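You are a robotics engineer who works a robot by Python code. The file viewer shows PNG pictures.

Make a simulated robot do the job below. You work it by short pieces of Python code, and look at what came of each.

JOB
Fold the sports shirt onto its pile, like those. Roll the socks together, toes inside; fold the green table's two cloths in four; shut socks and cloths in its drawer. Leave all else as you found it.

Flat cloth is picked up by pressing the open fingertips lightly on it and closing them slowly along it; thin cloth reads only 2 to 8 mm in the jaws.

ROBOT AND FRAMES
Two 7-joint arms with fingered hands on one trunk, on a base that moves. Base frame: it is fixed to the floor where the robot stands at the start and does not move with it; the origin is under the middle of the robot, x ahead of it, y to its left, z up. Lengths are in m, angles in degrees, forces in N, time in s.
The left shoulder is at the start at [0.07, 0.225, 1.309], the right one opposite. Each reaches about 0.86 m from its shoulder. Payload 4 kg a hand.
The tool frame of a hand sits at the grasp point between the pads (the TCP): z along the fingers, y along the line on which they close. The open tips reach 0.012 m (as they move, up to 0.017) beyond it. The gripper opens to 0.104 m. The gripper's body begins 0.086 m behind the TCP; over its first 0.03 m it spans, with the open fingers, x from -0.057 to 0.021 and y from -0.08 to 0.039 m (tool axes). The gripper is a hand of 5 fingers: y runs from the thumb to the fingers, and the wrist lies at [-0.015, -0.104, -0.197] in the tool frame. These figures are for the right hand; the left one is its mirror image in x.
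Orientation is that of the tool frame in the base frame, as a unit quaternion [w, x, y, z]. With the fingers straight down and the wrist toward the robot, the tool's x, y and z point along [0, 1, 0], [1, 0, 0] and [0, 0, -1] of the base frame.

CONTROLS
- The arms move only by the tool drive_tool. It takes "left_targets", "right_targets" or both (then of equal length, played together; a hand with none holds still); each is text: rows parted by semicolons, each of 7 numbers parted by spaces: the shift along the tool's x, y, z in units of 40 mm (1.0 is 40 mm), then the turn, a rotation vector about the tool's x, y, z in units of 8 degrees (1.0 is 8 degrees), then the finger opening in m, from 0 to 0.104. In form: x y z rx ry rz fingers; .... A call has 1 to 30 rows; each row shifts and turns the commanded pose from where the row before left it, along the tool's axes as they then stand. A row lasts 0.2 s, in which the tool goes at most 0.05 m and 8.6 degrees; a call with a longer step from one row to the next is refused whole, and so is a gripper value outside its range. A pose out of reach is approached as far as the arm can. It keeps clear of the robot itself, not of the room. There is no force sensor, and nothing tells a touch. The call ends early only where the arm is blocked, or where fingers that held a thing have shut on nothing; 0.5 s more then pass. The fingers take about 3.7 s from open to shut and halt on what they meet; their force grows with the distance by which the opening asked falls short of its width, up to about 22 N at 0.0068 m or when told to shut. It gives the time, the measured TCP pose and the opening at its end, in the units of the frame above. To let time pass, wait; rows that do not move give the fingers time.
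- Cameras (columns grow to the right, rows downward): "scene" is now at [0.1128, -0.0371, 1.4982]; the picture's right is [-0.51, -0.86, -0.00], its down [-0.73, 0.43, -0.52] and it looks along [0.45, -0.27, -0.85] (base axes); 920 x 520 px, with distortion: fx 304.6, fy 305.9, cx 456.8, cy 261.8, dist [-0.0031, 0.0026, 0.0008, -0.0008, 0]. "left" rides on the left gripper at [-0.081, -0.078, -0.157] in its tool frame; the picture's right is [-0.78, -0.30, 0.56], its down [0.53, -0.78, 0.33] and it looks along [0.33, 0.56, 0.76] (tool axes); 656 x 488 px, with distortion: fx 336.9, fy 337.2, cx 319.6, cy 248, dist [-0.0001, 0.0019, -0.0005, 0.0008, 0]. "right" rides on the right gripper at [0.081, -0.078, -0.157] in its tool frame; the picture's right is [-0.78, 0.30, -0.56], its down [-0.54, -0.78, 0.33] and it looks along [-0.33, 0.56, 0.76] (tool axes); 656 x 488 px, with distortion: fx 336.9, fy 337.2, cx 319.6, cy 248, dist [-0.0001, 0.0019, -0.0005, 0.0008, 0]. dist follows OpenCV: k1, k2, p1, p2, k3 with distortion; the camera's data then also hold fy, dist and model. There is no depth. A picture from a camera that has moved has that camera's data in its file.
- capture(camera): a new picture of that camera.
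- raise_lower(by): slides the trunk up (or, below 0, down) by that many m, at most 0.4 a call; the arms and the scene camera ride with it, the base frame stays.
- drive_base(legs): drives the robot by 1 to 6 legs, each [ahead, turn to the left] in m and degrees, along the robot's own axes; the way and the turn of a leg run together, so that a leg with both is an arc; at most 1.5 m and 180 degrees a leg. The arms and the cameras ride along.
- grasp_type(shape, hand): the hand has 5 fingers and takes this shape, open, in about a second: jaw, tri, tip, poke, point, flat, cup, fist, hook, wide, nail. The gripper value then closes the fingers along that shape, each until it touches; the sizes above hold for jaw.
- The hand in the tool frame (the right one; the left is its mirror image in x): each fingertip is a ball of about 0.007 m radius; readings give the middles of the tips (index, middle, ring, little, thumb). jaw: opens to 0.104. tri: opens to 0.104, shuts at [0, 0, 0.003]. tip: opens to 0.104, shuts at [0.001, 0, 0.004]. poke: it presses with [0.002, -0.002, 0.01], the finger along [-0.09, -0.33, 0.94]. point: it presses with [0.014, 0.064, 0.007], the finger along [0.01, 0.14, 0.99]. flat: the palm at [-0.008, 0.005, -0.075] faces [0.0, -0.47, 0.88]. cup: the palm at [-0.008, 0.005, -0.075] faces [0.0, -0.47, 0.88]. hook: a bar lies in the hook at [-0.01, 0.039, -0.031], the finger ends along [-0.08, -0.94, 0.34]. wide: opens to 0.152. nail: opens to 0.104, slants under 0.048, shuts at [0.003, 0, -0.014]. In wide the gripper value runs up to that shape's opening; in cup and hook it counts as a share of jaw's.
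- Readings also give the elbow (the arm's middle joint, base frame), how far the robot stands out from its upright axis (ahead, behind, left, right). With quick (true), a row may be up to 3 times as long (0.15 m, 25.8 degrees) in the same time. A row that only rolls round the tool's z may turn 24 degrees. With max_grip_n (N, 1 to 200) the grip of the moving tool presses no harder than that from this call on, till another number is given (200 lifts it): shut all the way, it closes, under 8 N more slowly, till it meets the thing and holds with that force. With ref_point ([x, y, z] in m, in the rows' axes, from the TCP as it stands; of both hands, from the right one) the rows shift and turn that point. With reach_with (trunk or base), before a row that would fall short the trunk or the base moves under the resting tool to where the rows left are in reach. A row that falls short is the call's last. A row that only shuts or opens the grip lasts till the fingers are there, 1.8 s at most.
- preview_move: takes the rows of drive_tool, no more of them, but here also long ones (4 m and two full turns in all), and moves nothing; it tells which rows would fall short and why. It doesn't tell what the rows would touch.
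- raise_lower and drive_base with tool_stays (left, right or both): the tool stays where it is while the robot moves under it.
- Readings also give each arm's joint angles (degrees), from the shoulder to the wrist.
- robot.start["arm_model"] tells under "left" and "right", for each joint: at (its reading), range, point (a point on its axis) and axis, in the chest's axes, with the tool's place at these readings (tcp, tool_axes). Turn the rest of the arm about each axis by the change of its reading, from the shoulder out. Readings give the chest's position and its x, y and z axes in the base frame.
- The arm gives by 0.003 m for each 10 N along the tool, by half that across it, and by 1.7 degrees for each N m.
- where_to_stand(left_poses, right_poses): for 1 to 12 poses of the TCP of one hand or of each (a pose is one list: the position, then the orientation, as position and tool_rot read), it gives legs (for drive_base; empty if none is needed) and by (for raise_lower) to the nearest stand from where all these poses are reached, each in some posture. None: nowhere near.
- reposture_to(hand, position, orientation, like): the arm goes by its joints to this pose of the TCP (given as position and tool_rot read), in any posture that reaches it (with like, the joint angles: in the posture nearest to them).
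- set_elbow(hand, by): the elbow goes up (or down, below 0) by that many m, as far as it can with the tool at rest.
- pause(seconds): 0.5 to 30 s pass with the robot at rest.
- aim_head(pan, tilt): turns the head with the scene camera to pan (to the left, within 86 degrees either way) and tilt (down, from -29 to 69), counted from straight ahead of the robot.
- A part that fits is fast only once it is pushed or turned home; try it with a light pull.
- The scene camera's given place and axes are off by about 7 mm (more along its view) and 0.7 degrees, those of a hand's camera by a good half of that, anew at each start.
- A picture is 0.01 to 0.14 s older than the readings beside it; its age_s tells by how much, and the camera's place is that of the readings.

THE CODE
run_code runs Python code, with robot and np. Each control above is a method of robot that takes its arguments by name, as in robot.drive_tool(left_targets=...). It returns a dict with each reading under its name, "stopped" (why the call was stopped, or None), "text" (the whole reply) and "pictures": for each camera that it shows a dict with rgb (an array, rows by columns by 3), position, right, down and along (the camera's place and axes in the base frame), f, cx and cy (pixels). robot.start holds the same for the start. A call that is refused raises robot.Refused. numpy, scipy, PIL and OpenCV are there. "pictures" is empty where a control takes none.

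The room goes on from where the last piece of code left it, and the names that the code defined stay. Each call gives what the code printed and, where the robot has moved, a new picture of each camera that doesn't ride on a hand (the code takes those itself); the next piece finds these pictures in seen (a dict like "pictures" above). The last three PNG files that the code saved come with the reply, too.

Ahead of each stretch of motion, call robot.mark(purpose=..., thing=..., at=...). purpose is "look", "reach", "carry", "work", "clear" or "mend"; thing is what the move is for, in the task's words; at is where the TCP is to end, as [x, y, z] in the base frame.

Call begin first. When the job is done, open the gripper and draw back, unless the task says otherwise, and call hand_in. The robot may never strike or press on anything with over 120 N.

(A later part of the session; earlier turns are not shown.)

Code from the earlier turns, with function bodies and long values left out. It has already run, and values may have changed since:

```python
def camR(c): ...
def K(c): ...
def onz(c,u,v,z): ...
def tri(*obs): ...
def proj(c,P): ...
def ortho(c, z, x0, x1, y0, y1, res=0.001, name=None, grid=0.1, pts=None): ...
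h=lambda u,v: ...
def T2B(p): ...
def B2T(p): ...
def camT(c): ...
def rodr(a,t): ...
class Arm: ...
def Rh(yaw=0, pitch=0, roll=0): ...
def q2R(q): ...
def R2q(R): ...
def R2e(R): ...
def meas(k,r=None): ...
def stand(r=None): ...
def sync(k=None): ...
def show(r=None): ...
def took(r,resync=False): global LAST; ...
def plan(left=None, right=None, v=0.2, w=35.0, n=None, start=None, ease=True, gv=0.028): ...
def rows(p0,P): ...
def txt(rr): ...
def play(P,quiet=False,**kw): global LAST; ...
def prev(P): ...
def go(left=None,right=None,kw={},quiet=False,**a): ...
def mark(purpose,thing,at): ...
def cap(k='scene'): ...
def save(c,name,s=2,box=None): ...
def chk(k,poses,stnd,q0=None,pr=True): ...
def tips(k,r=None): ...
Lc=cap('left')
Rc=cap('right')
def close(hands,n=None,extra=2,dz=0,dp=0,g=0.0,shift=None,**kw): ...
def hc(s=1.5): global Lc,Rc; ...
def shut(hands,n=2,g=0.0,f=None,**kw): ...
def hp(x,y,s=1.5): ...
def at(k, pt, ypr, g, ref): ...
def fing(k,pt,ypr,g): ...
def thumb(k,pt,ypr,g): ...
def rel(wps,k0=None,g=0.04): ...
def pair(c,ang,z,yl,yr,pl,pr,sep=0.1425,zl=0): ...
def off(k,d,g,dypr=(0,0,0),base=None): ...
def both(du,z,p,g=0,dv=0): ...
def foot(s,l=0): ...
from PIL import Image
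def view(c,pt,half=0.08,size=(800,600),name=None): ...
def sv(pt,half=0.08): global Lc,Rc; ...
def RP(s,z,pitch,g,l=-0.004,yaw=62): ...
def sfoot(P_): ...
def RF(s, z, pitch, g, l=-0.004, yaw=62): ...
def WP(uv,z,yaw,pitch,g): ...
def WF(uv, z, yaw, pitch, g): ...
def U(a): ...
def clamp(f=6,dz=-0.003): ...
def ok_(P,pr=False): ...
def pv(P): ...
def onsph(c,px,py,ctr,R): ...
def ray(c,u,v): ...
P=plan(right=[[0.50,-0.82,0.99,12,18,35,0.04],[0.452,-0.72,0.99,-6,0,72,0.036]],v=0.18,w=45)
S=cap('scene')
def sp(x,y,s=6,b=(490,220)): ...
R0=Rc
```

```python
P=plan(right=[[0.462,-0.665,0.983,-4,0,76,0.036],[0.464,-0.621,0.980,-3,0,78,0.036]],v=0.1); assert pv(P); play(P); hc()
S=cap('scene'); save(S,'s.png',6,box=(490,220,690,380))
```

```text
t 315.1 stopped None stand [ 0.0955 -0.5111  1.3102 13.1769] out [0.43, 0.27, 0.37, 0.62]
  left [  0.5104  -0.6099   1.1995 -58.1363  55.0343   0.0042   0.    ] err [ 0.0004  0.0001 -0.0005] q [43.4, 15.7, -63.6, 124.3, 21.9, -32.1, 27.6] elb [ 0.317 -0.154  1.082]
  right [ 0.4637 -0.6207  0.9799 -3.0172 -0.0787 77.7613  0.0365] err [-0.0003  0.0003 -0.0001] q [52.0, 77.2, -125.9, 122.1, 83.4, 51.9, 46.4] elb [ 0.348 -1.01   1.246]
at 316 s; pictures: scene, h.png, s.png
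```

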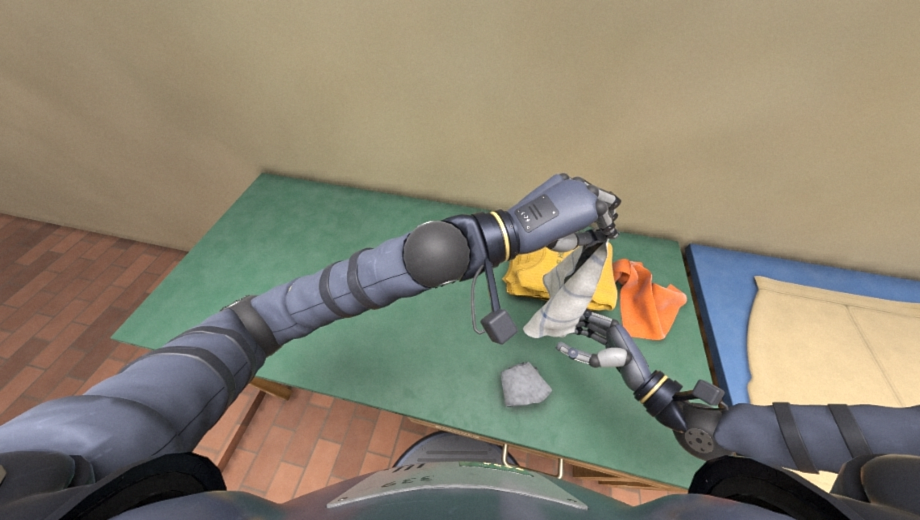

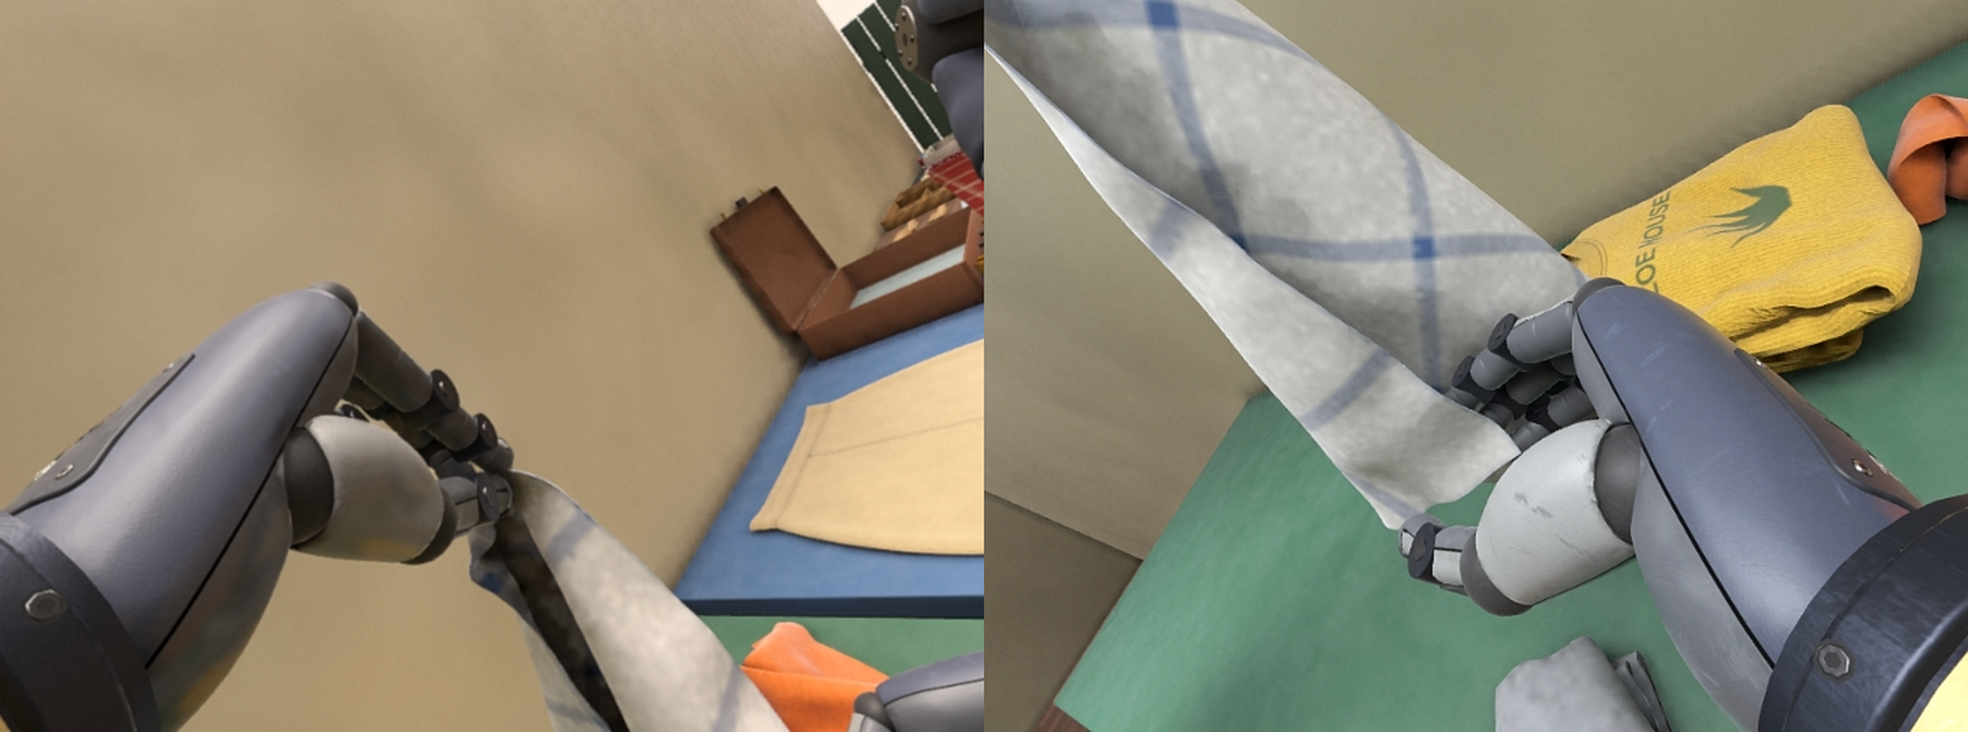

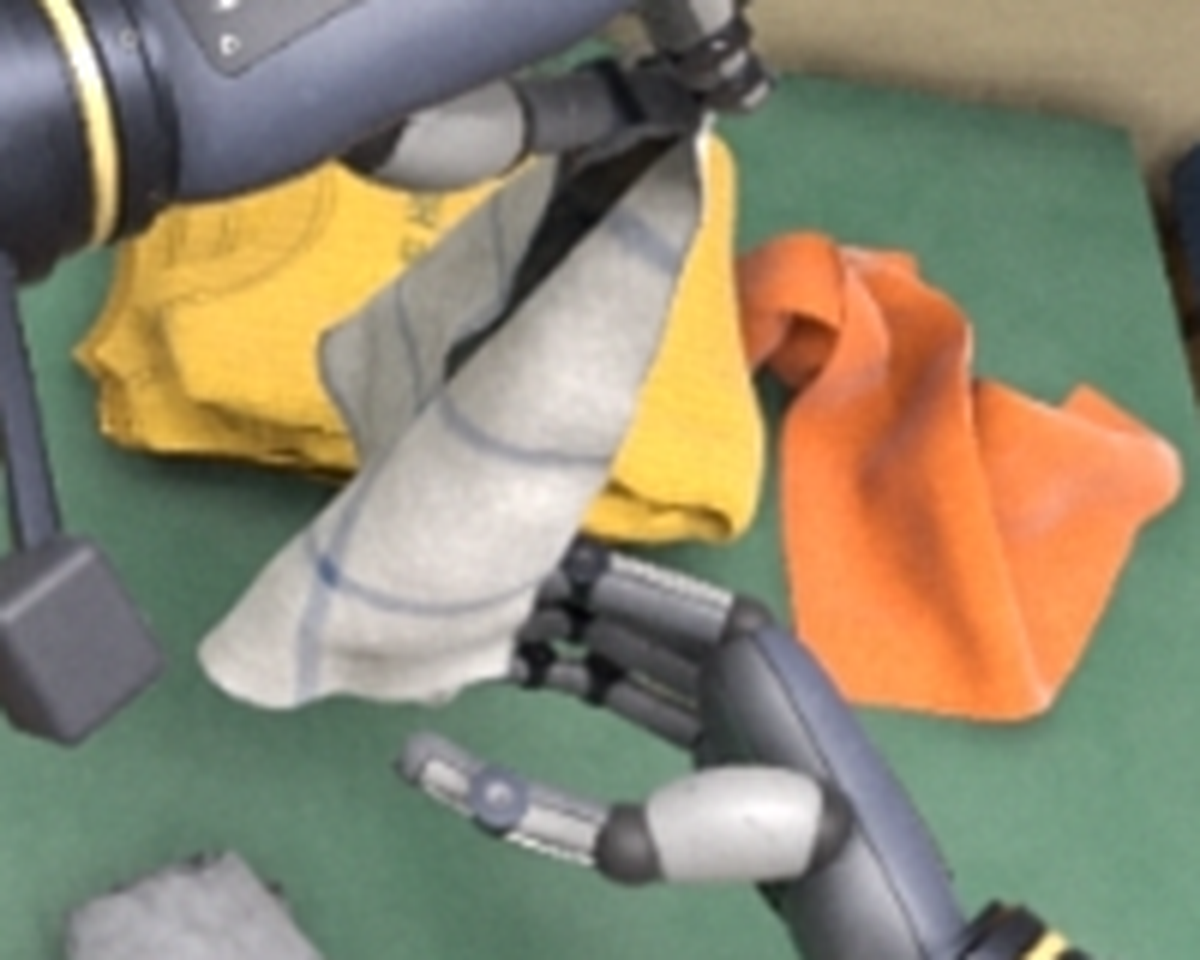

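```python
shut(['right'],n=2,f=7.5)
def two(c,ang,z,sep,yl=-30,yr=22,pl=40,pr=40,rl=0,rr=0,g=0.0,dz=0.0):
    l=U(ang+90); c=np.array(c,float)
    a=c+l*sep/2; b=c-l*sep/2
    return [a[0],a[1],z+dz,ang+yl,pl,rl,g],[b[0],b[1],z-dz,ang+yr,pr,rr,g]
def plan2(W,**k): return plan(left=[w[0] for w in W],right=[w[1] for w in W],**k)
mark('carry','white cloth',[0.62,-0.40,1.14])
W=[([0.515,-0.50,1.21,-48,52,0,0],[0.485,-0.615,1.04,5,12,62,0]),
   ([0.52,-0.37,1.20,-35,50,0,0],[0.52,-0.565,1.13,18,32,35,0]),
   two((0.54,-0.34),8,1.17,0.215,pl=48,pr=45,rr=12),
   two((0.63,-0.275),15,1.14,0.222,pl=42,pr=42,rr=5)]
P=plan2(W,v=0.18,w=40); print(pv(P))
```

```text
t 319.3 stopped None stand [ 0.0954 -0.5112  1.3102 13.1769] out [0.43, 0.27, 0.37, 0.62]
  left [  0.5104  -0.61     1.1995 -58.1363  55.0343   0.0042   0.    ] err [ 0.0004 -0.     -0.0005] q [43.4, 15.7, -63.6, 124.3, 21.9, -32.1, 27.6] elb [ 0.317 -0.154  1.082]
  right [ 0.4636 -0.6208  0.98   -3.0172 -0.0787 77.7613  0.    ] err [-0.0004  0.0002 -0.    ] q [52.0, 77.2, -125.9, 122.1, 83.3, 51.9, 46.5] elb [ 0.348 -1.01   1.246]
right tips [[0.0057, 0.0031, 0.0039], [-0.0102, 0.0019, 0.0051], [-0.0274, 0.0, -0.0002], [-0.0429, 0.0021, -0.0118], [-0.0015, -0.0091, 0.0049]]
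['right hand would fall short: row 7, 8, 9, 10, 11, 12 (row 7: joint 4 at its end (1 is at the shoulder); short by 0.01 m and 3.0 degrees; the last pose is in reach with the trunk moved by 0.05 m; with reach_with the robot looks for']
False
at 319 s; pictures: scene
```

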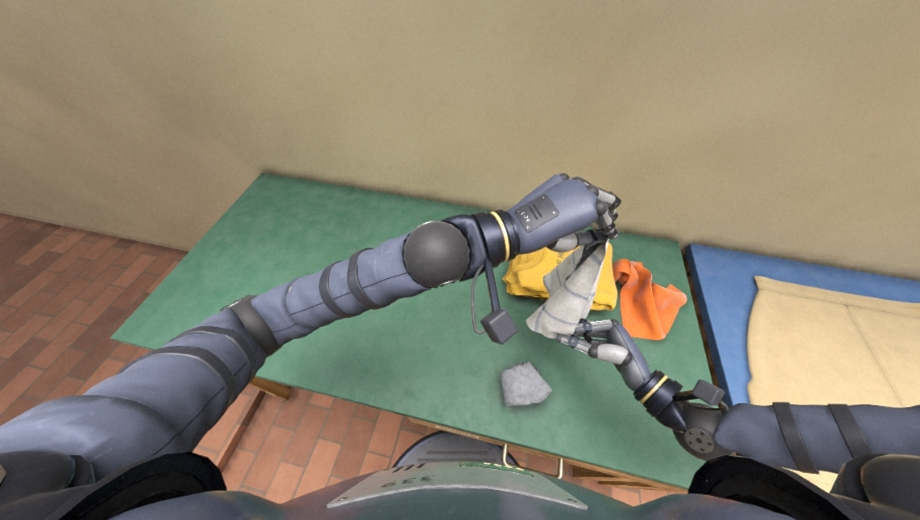

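```python
W=[([0.525,-0.46,1.21,-48,52,0,0],[0.49,-0.505,1.00,3,6,68,0]),
   ([0.56,-0.30,1.20,-35,50,0,0],[0.55,-0.45,1.06,18,22,42,0]),
   ([0.59,-0.20,1.16,-20,45,0,0],[0.62,-0.40,1.11,32,36,18,0]),
   two((0.63,-0.275),15,1.13,0.222,pl=42,pr=42,rr=5)]
P=plan2(W,v=0.18,w=40); ok=pv(P); print(ok,[round(float(np.linalg.norm(np.array(a[:3])-b[:3])),3) for a,b in W])
if ok:
    play(P); hc(); S=cap('scene'); save(S,'s.png',4,box=(250,150,550,380))
```

```text
True [0.218, 0.205, 0.208, 0.222]
t 327.6 stopped None stand [ 0.0953 -0.511   1.3101 13.1769] out [0.6, 0.27, 0.6, 0.36]
  left [  0.6016  -0.1679   1.1301 -15.1455  41.9475   0.173    0.    ] err [ 0.0003 -0.0001  0.0001] q [26.1, 65.8, -34.9, 119.9, 29.1, -20.8, 39.4] elb [0.122 0.03  1.186]
  right [ 0.6574 -0.3815  1.1299 37.0968 41.7564  4.9     0.    ] err [-0.0013  0.0007 -0.0001] q [24.5, 13.3, -31.9, 118.4, 7.9, -53.3, 21.6] elb [ 0.376 -0.743  1.023]
at 328 s; pictures: scene, h.png, s.png
```

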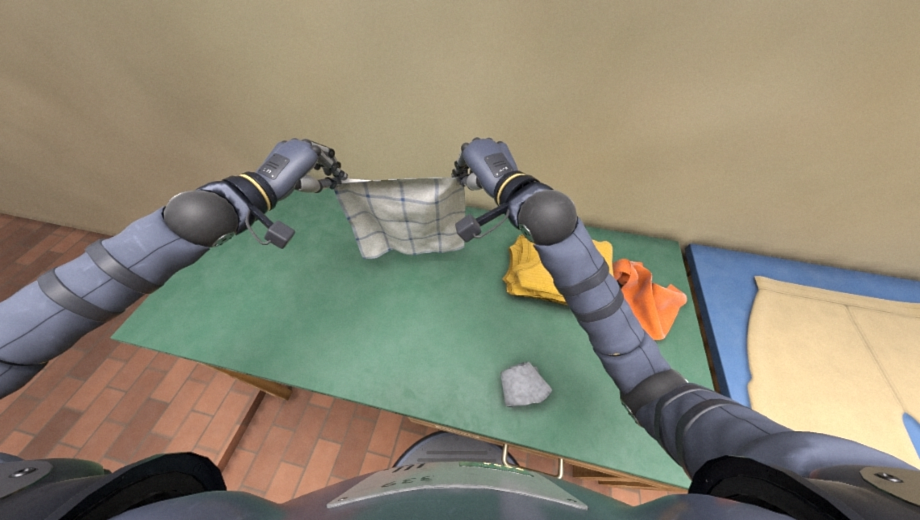

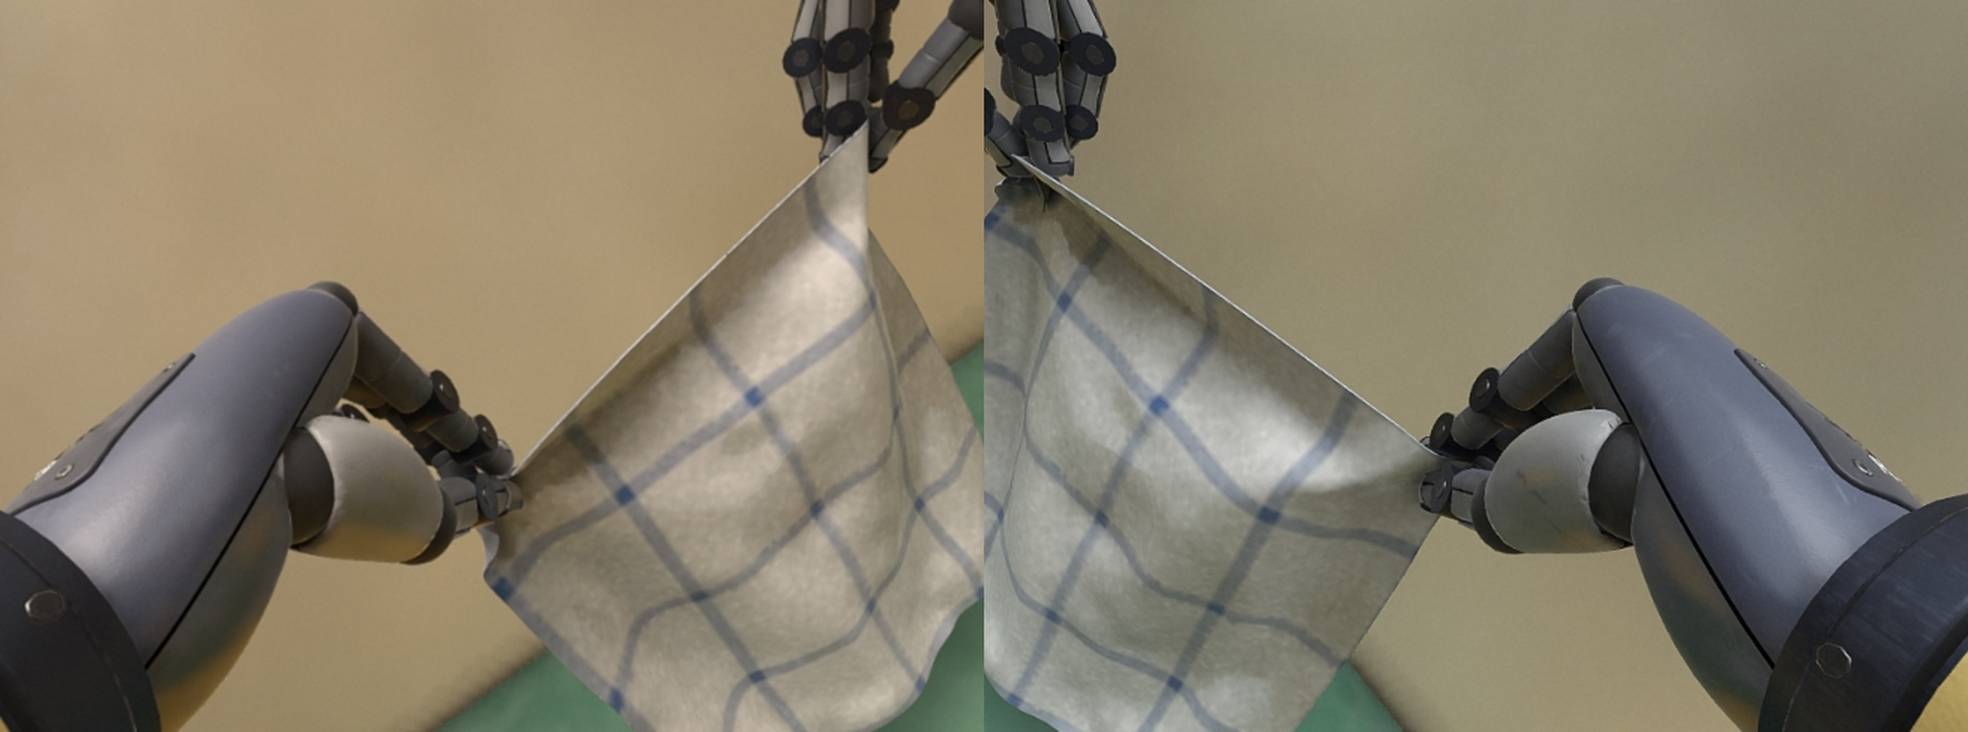

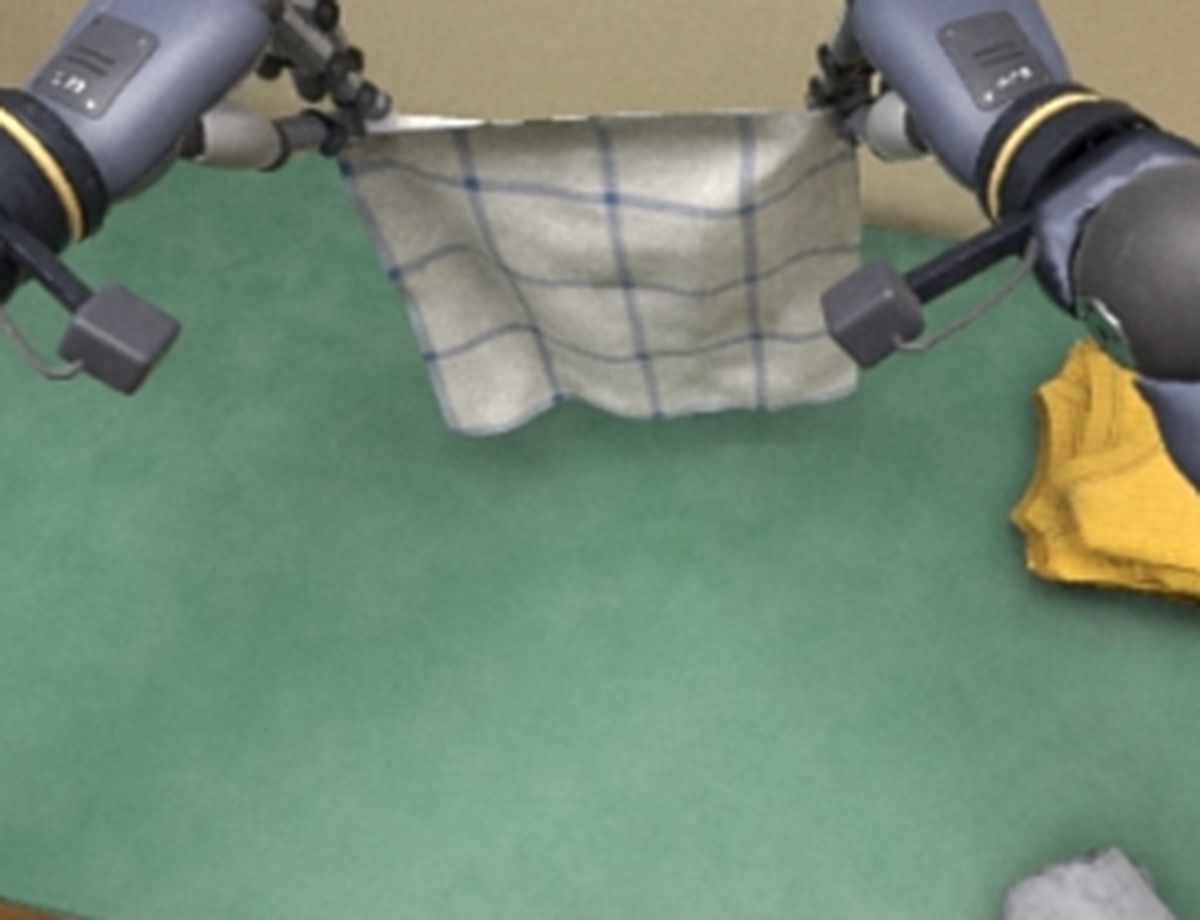

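```python
pts={'r1c1':((626,494),(1065,300)),'r1c2':((754,396),(1159,404)),'r1c3':((872,300),(1268,515)),'r2c2':((818,509),(1100,520)),'r3c2':((871,607),(1056,616)),'r4c2':((921,689),(1015,700)),'r0c2':((693,290),(1207,290)),'r0c1':((570,422),(1106,235)),'r0c3':((806,182),(1350,396)),'r1c4':((926,326),(1415,553)),'r1c0':((502,587),(993,220))}
for k,(a,b) in pts.items(): print(k,tri(hp(*a),hp(*b)))
```

```text
r1c1 (array([ 0.6134, -0.204 ,  1.0776]), [0.0006, 0.0006])
r1c2 (array([ 0.6235, -0.2718,  1.0729]), [0.0009, 0.0009])
r1c3 (array([ 0.6336, -0.3385,  1.0708]), [0.0009, 0.0009])
r2c2 (array([ 0.6284, -0.2694,  1.0042]), [0.0017, 0.0017])
r3c2 (array([ 0.636 , -0.2662,  0.9332]), [0.0015, 0.0015])
r4c2 (array([ 0.6409, -0.2648,  0.8641]), [0.0019, 0.0019])
r0c2 (array([ 0.6169, -0.2727,  1.1288]), [0.0008, 0.0008])
r0c1 (array([ 0.6174, -0.2041,  1.1141]), [0.0021, 0.0021])
r0c3 (array([ 0.6343, -0.3398,  1.1304]), [0.0009, 0.0009])
r1c4 (array([ 0.6822, -0.3776,  1.0441]), [0.0259, 0.0259])
r1c0 (array([ 0.607 , -0.1408,  1.0802]), [0.0008, 0.0008])
at 328 s; pictures: none, as the robot has not moved
```

```python
C0=np.array([0.63,-0.275]); ANG=15
def TW(t,z,p,sep=0.22,l=0.0,g=0.0,yl=-28,yr=22,rl=0,rr=4): return two(C0+t*U(ANG)+l*U(ANG+90),ANG,z,sep,yl=yl,yr=yr,pl=p,pr=p,rl=rl,rr=rr,g=g)
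mark('work','white cloth',list(C0+0.03*U(15))+[0.82])
W=[TW(0.06,1.095,40),TW(0.045,1.058,38),TW(-0.04,0.98,28),TW(-0.115,0.918,18)]
P=plan2(W,v=0.15); assert pv(P); play(P); hc()
S=cap('scene'); ortho(S,0.803,0.45,0.85,-0.50,-0.05,res=0.0005,name='o1.png',grid=0.05)
```

```text
t 331.5 stopped None stand [ 0.0955 -0.5106  1.3102 13.1769] out [0.5, 0.27, 0.59, 0.37]
  left [  0.4903  -0.1981   0.9175 -13.0459  17.8973  -0.0741   0.    ] err [-0.0002  0.0004 -0.0005] q [4.9, 61.2, -39.8, 120.8, 14.1, -30.9, 41.4] elb [0.077 0.007 1.142]
  right [ 0.5464 -0.4103  0.9176 36.8665 18.1864  4.1446  0.    ] err [-0.001   0.0007 -0.0004] q [3.3, 14.7, -38.0, 115.9, -1.0, -55.4, 22.5] elb [ 0.264 -0.777  0.989]
at 332 s; pictures: scene, h.png, o1.png
```

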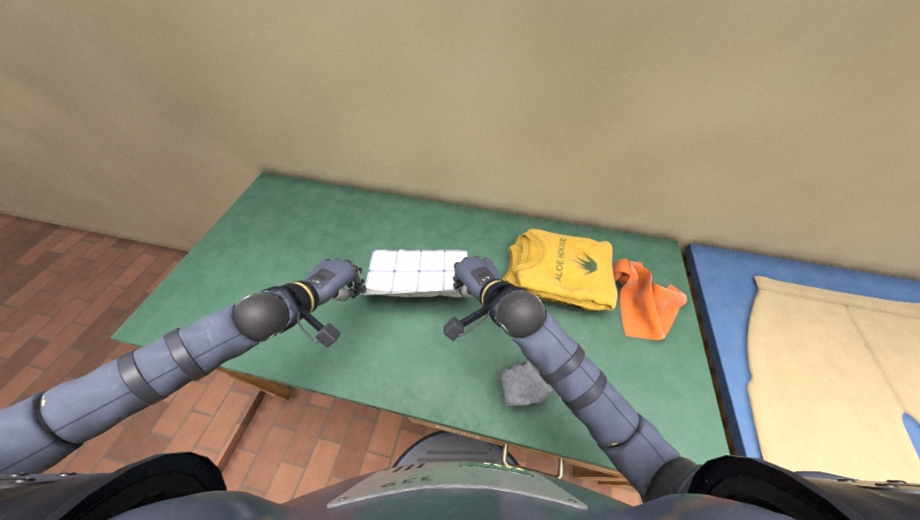

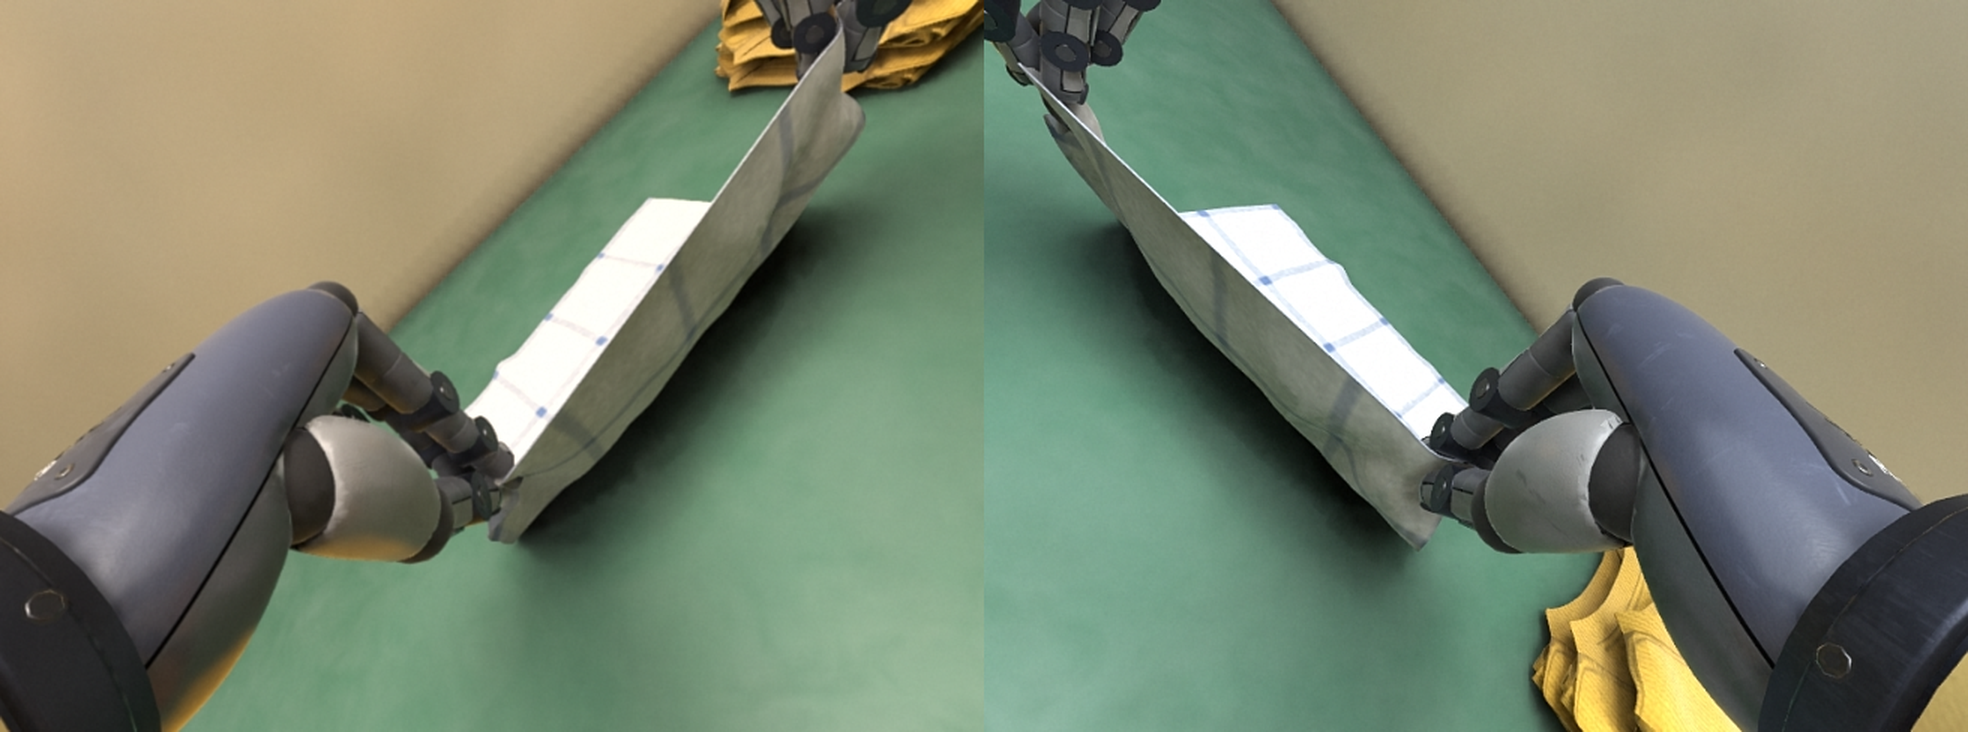

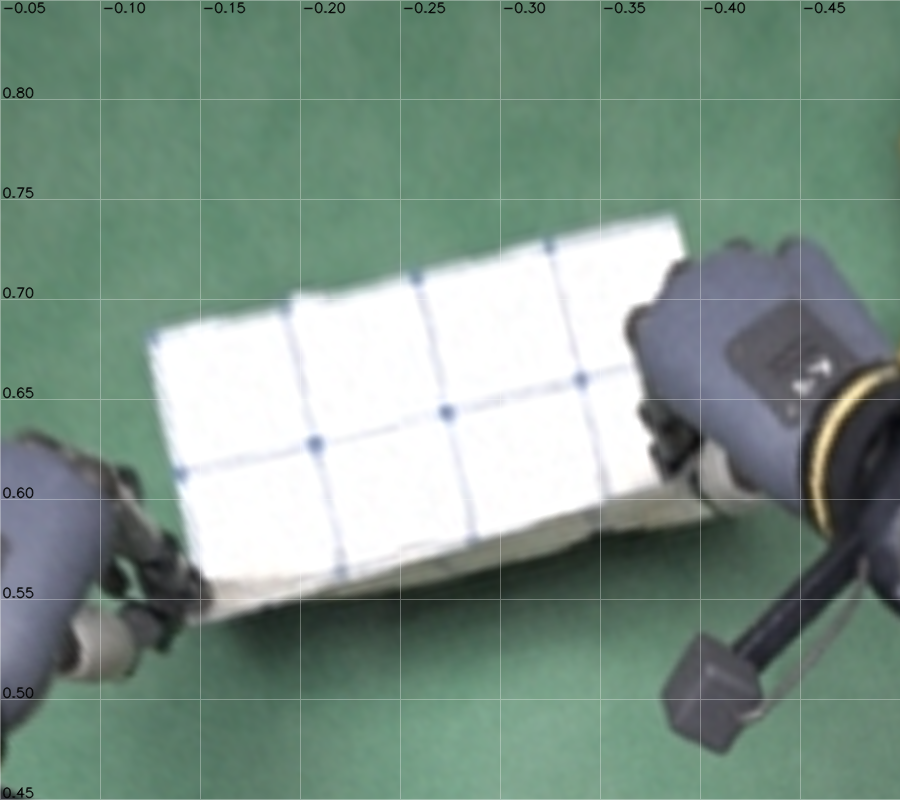

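```python
FL=np.array(onz(*hp(1277,205),0.803)); FR=np.array(onz(*hp(648,198),0.803)); print(FL,FR,np.linalg.norm(FL-FR))
for n_,a in dict(r1=(600,256),r2=(549,317)).items(): print(onz(*hp(*a),0.803))
print(onz(*hp(1384,321),0.803),onz(*hp(1441,380),0.803))
def tl(p): q=np.array(p[:2])-C0; return np.round([q@U(ANG),q@U(ANG+90)],4)
print(tl(FL),tl(FR))
```

```text
[ 0.6683 -0.1327  0.803 ] [ 0.7299 -0.3841  0.803 ] 0.258889921737017
[ 0.714  -0.3224  0.803 ]
[ 0.698  -0.2582  0.803 ]
[ 0.6943 -0.2629  0.803 ] [ 0.7096 -0.3273  0.803 ]
[0.0738 0.1275] [ 0.0683 -0.1313]
at 332 s; pictures: none, as the robot has not moved
```

```python
ANG=14
W=[TW(-0.075,0.935,10,l=-0.002),TW(-0.005,0.905,-2,l=-0.002),TW(0.048,0.845,-10,l=-0.002)]
assert pv(plan2(W+[TW(0.07,0.818,-12)],v=0.12))
P=plan2(W,v=0.12); play(P); hc()
S=cap('scene'); ortho(S,0.803,0.45,0.85,-0.50,-0.05,res=0.0005,name='o1.png',grid=0.05)
```

```text
t 336.9 stopped None stand [ 0.0955 -0.5112  1.3096 13.1769] out [0.69, 0.27, 0.46, 0.31]
  left [  0.6509  -0.1595   0.8453 -14.214   -9.9776   0.0397   0.    ] err [ 0.0004 -0.0009  0.0003] q [46.9, 31.7, -58.3, 66.2, 55.3, -53.6, -0.4] elb [ 0.288 -0.071  1.12 ]
  right [ 0.7027 -0.3714  0.8449 36.187  -9.9583  4.2113  0.    ] err [-0.0009  0.0007 -0.0001] q [43.9, 1.9, -45.2, 54.9, 28.6, -61.2, 13.4] elb [ 0.447 -0.656  1.082]
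at 338 s; pictures: scene, h.png, o1.png
```

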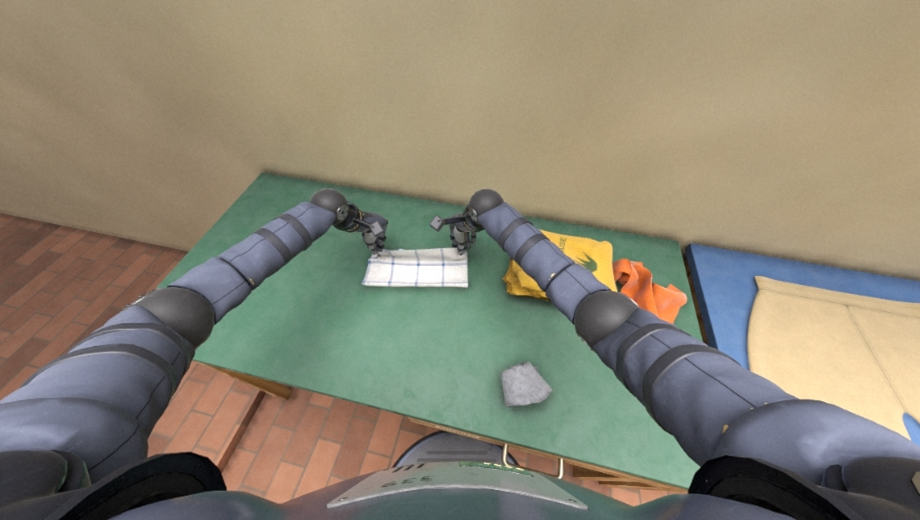

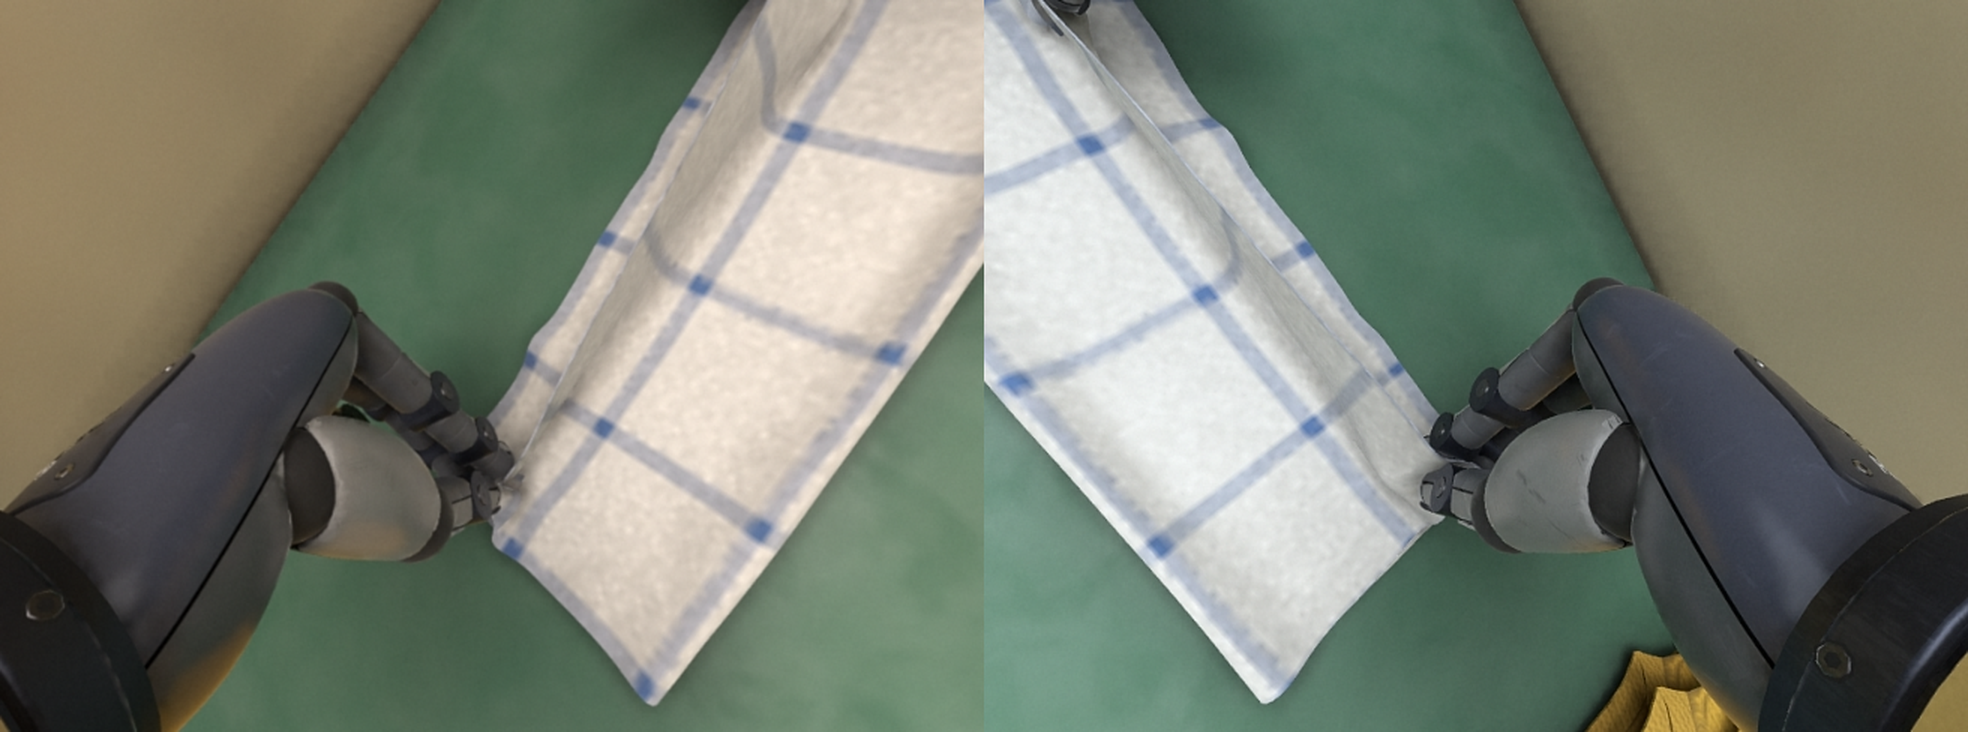

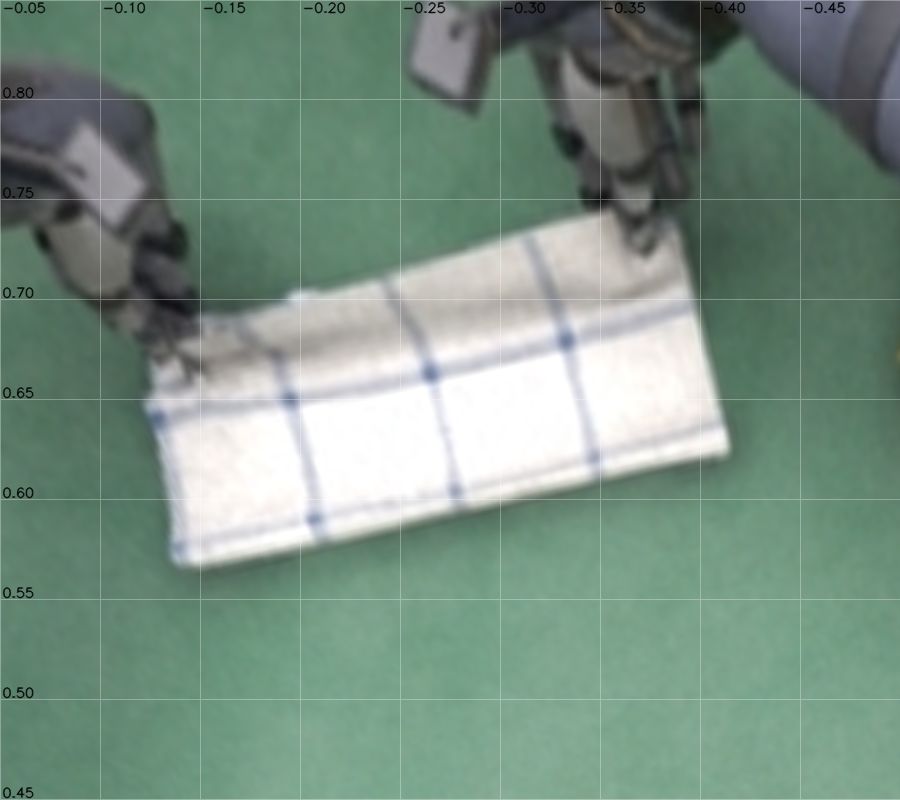

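```python
for nm,a,b in (('t1',(603,428),(1090,145)),('t2',(700,285),(1204,294)),('t3',(797,132),(1314,427)),('f1',(530,360),(1212,124)),('f2',(606,240),(1304,250)),('f3',(691,103),(1397,370)),('m2',(890,354),(1016,384))):
    p_,e_=tri(hp(*a),hp(*b)); print(nm,tl(p_),round(p_[2],4),e_)
print(tl(meas('left')),tl(meas('right')))
```

```text
t1 [0.028  0.0732] 0.8036 [0.0016, 0.0016]
t2 [0.0258 0.0032] 0.8009 [0.0015, 0.0015]
t3 [ 0.0262 -0.0667] 0.7984 [0.0013, 0.0013]
f1 [0.0743 0.0647] 0.8031 [0.0013, 0.0013]
f2 [ 0.074  -0.0002] 0.7983 [0.0018, 0.0018]
f3 [ 0.0731 -0.0696] 0.7977 [0.0014, 0.0014]
m2 [-0.0407  0.0035] 0.8115 [0.0018, 0.0018]
[0.0482 0.107 ] [ 0.0473 -0.1111]
at 338 s; pictures: none, as the robot has not moved
```

```python
W=[TW(0.060,0.830,-12,l=-0.003),TW(0.068,0.8185,-12,l=-0.003)]
P=plan2(W,v=0.06); assert pv(P); play(P,quiet=True)
mark('clear','white cloth',[0.66,-0.16,0.88])
W=[TW(0.072,0.822,-12,l=-0.003,g=0.024),TW(0.076,0.850,-8,l=-0.003,g=0.028),TW(0.05,0.90,0,l=-0.003,g=0.028)]
P=plan2(W,v=0.1); assert pv(P); play(P); hc()
S=cap('scene'); ortho(S,0.803,0.45,0.85,-0.50,-0.05,res=0.0005,name='o1.png',grid=0.05)
```

```text
t 343.7 stopped None stand [ 0.0955 -0.5107  1.3103 13.1769] out [0.69, 0.27, 0.5, 0.37]
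  left [  0.6525  -0.1588   0.8999 -13.8993  -0.2417   0.0846   0.028 ] err [-0.0001  0.0003 -0.0001] q [44.5, 39.4, -55.1, 80.2, 53.3, -49.6, 5.4] elb [ 0.257 -0.041  1.129]
  right [ 0.7052 -0.3719  0.8995 36.075   0.1283  4.1701  0.0279] err [-0.0007  0.0006 -0.0005] q [47.4, 13.7, -59.0, 72.7, 32.5, -56.8, 28.6] elb [ 0.468 -0.717  1.098]
at 344 s; pictures: scene, h.png, o1.png
```

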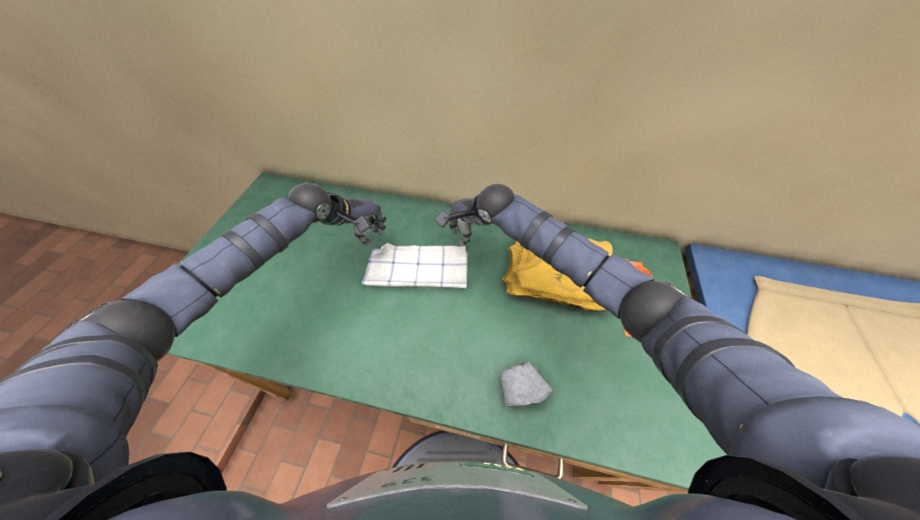

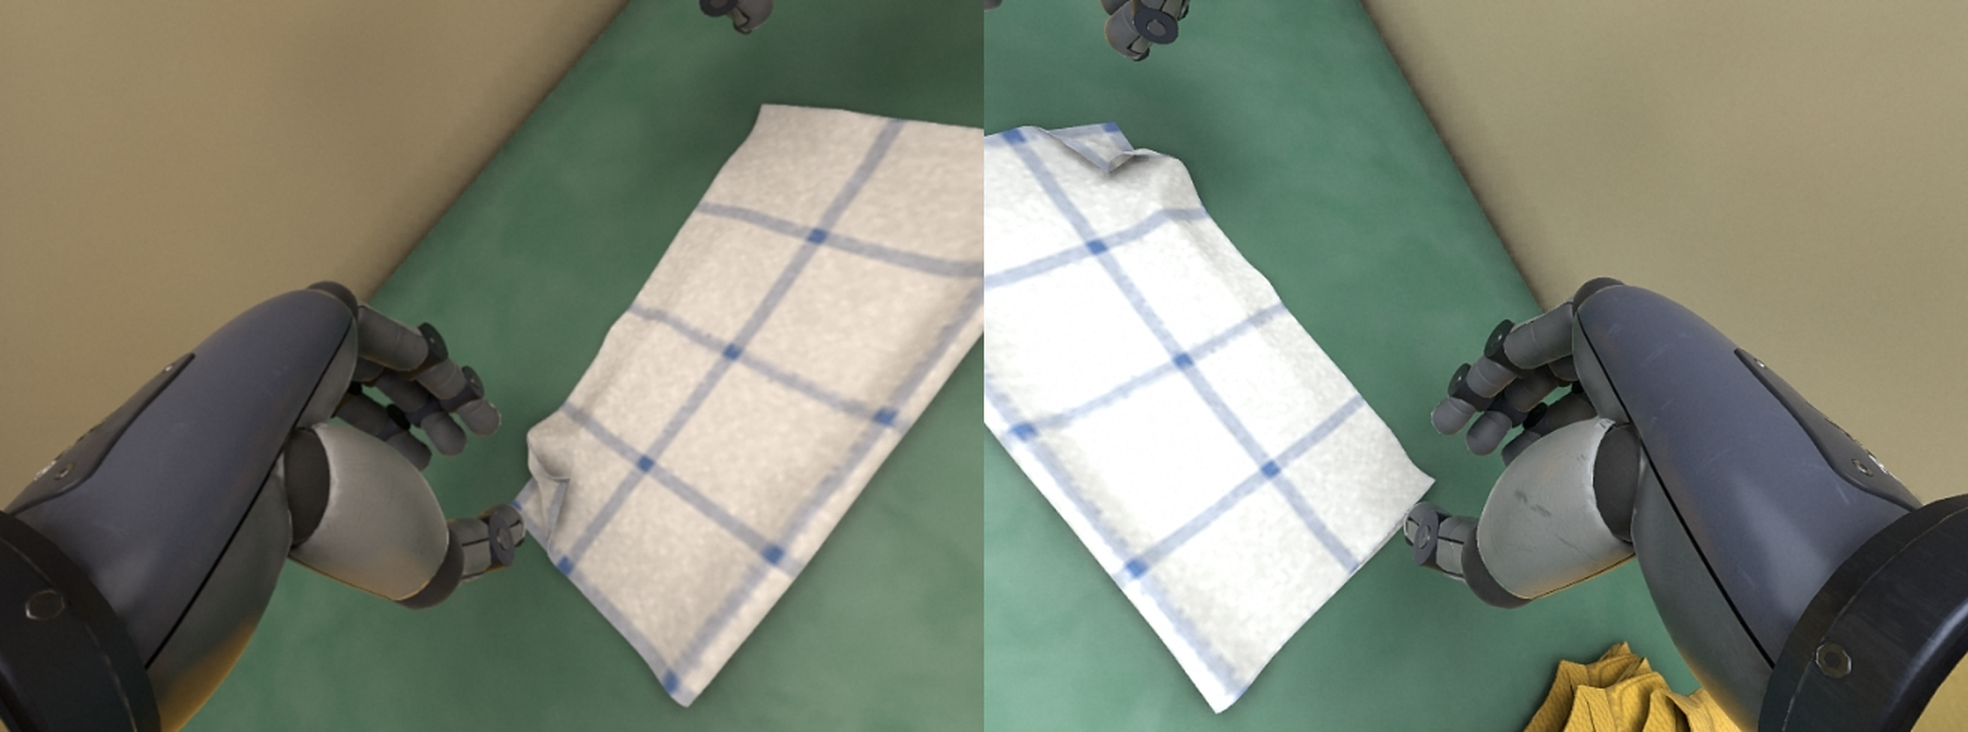

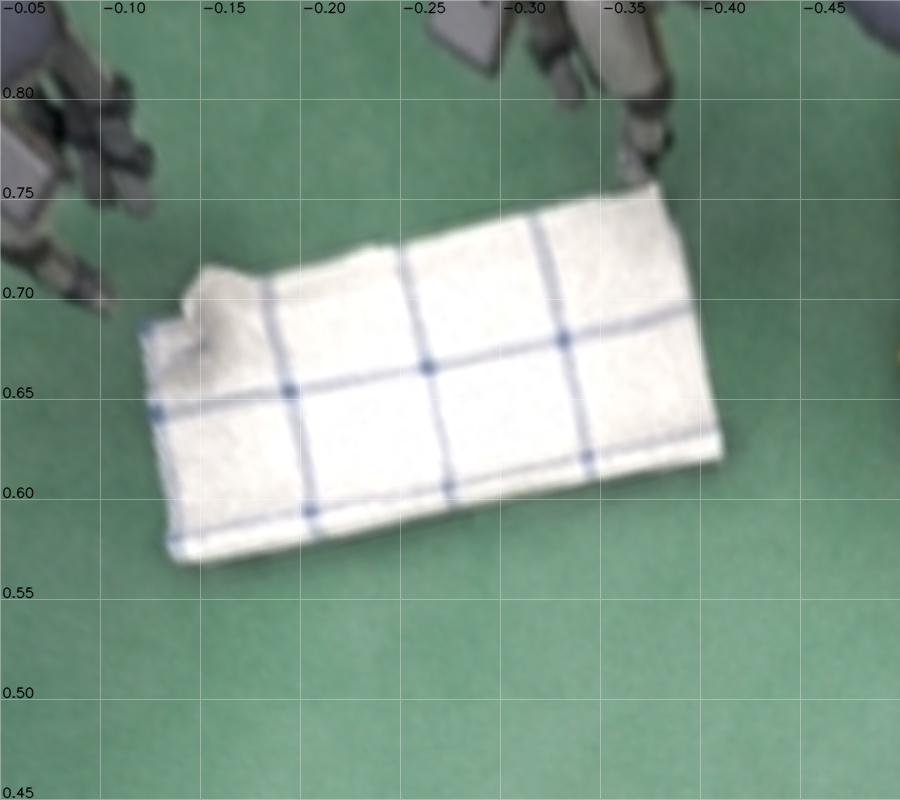

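```python
a=view(Lc,[0.67,-0.15,0.81],0.05,(800,700)); b=view(Rc,[0.67,-0.15,0.81],0.05,(800,700))
Image.fromarray(np.hstack([a,b])).save('v.png')
for nm,a,b in (('tip',(569,480),(1110,171)),('hump',(528,435),(1178,160)),('mid',(545,470),(1135,150)),('base',(552,545),(1035,127))):
    p_,e_=tri(hp(*a),hp(*b)); print(nm,np.round(p_,3),tl(p_),e_)
for nm,a in (('FLb',(1117,123)),('FR',(1434,481)),('NR',(1218,713))): print(nm,np.round(onz(*hp(*a),0.804),4),tl(onz(*hp(*a),0.804)))
for nm,a in (('FR',(762,104)),('NL',(686,707))): print(nm,np.round(onz(*hp(*a),0.804),4),tl(onz(*hp(*a),0.804)))
```

```text
tip [ 0.663 -0.161  0.811] [0.0593 0.1023] [0.0008, 0.0008]
hump [ 0.696 -0.16   0.814] [0.092  0.0959] [0.0016, 0.0016]
mid [ 0.675 -0.155  0.816] [0.0731 0.1055] [0.0007, 0.0007]
base [ 0.642 -0.135  0.812] [0.0455 0.1333] [0.0019, 0.0019]
FLb [ 0.6776 -0.1269  0.804 ] [0.0821 0.1322]
FR [ 0.7458 -0.3783  0.804 ] [ 0.0874 -0.1282]
NR [ 0.6098 -0.4123  0.804 ] [-0.0529 -0.1284]
FR [ 0.7503 -0.3773  0.804 ] [ 0.092  -0.1284]
NL [ 0.5599 -0.1399  0.804 ] [-0.0353  0.148 ]
at 344 s; pictures: v.png
```

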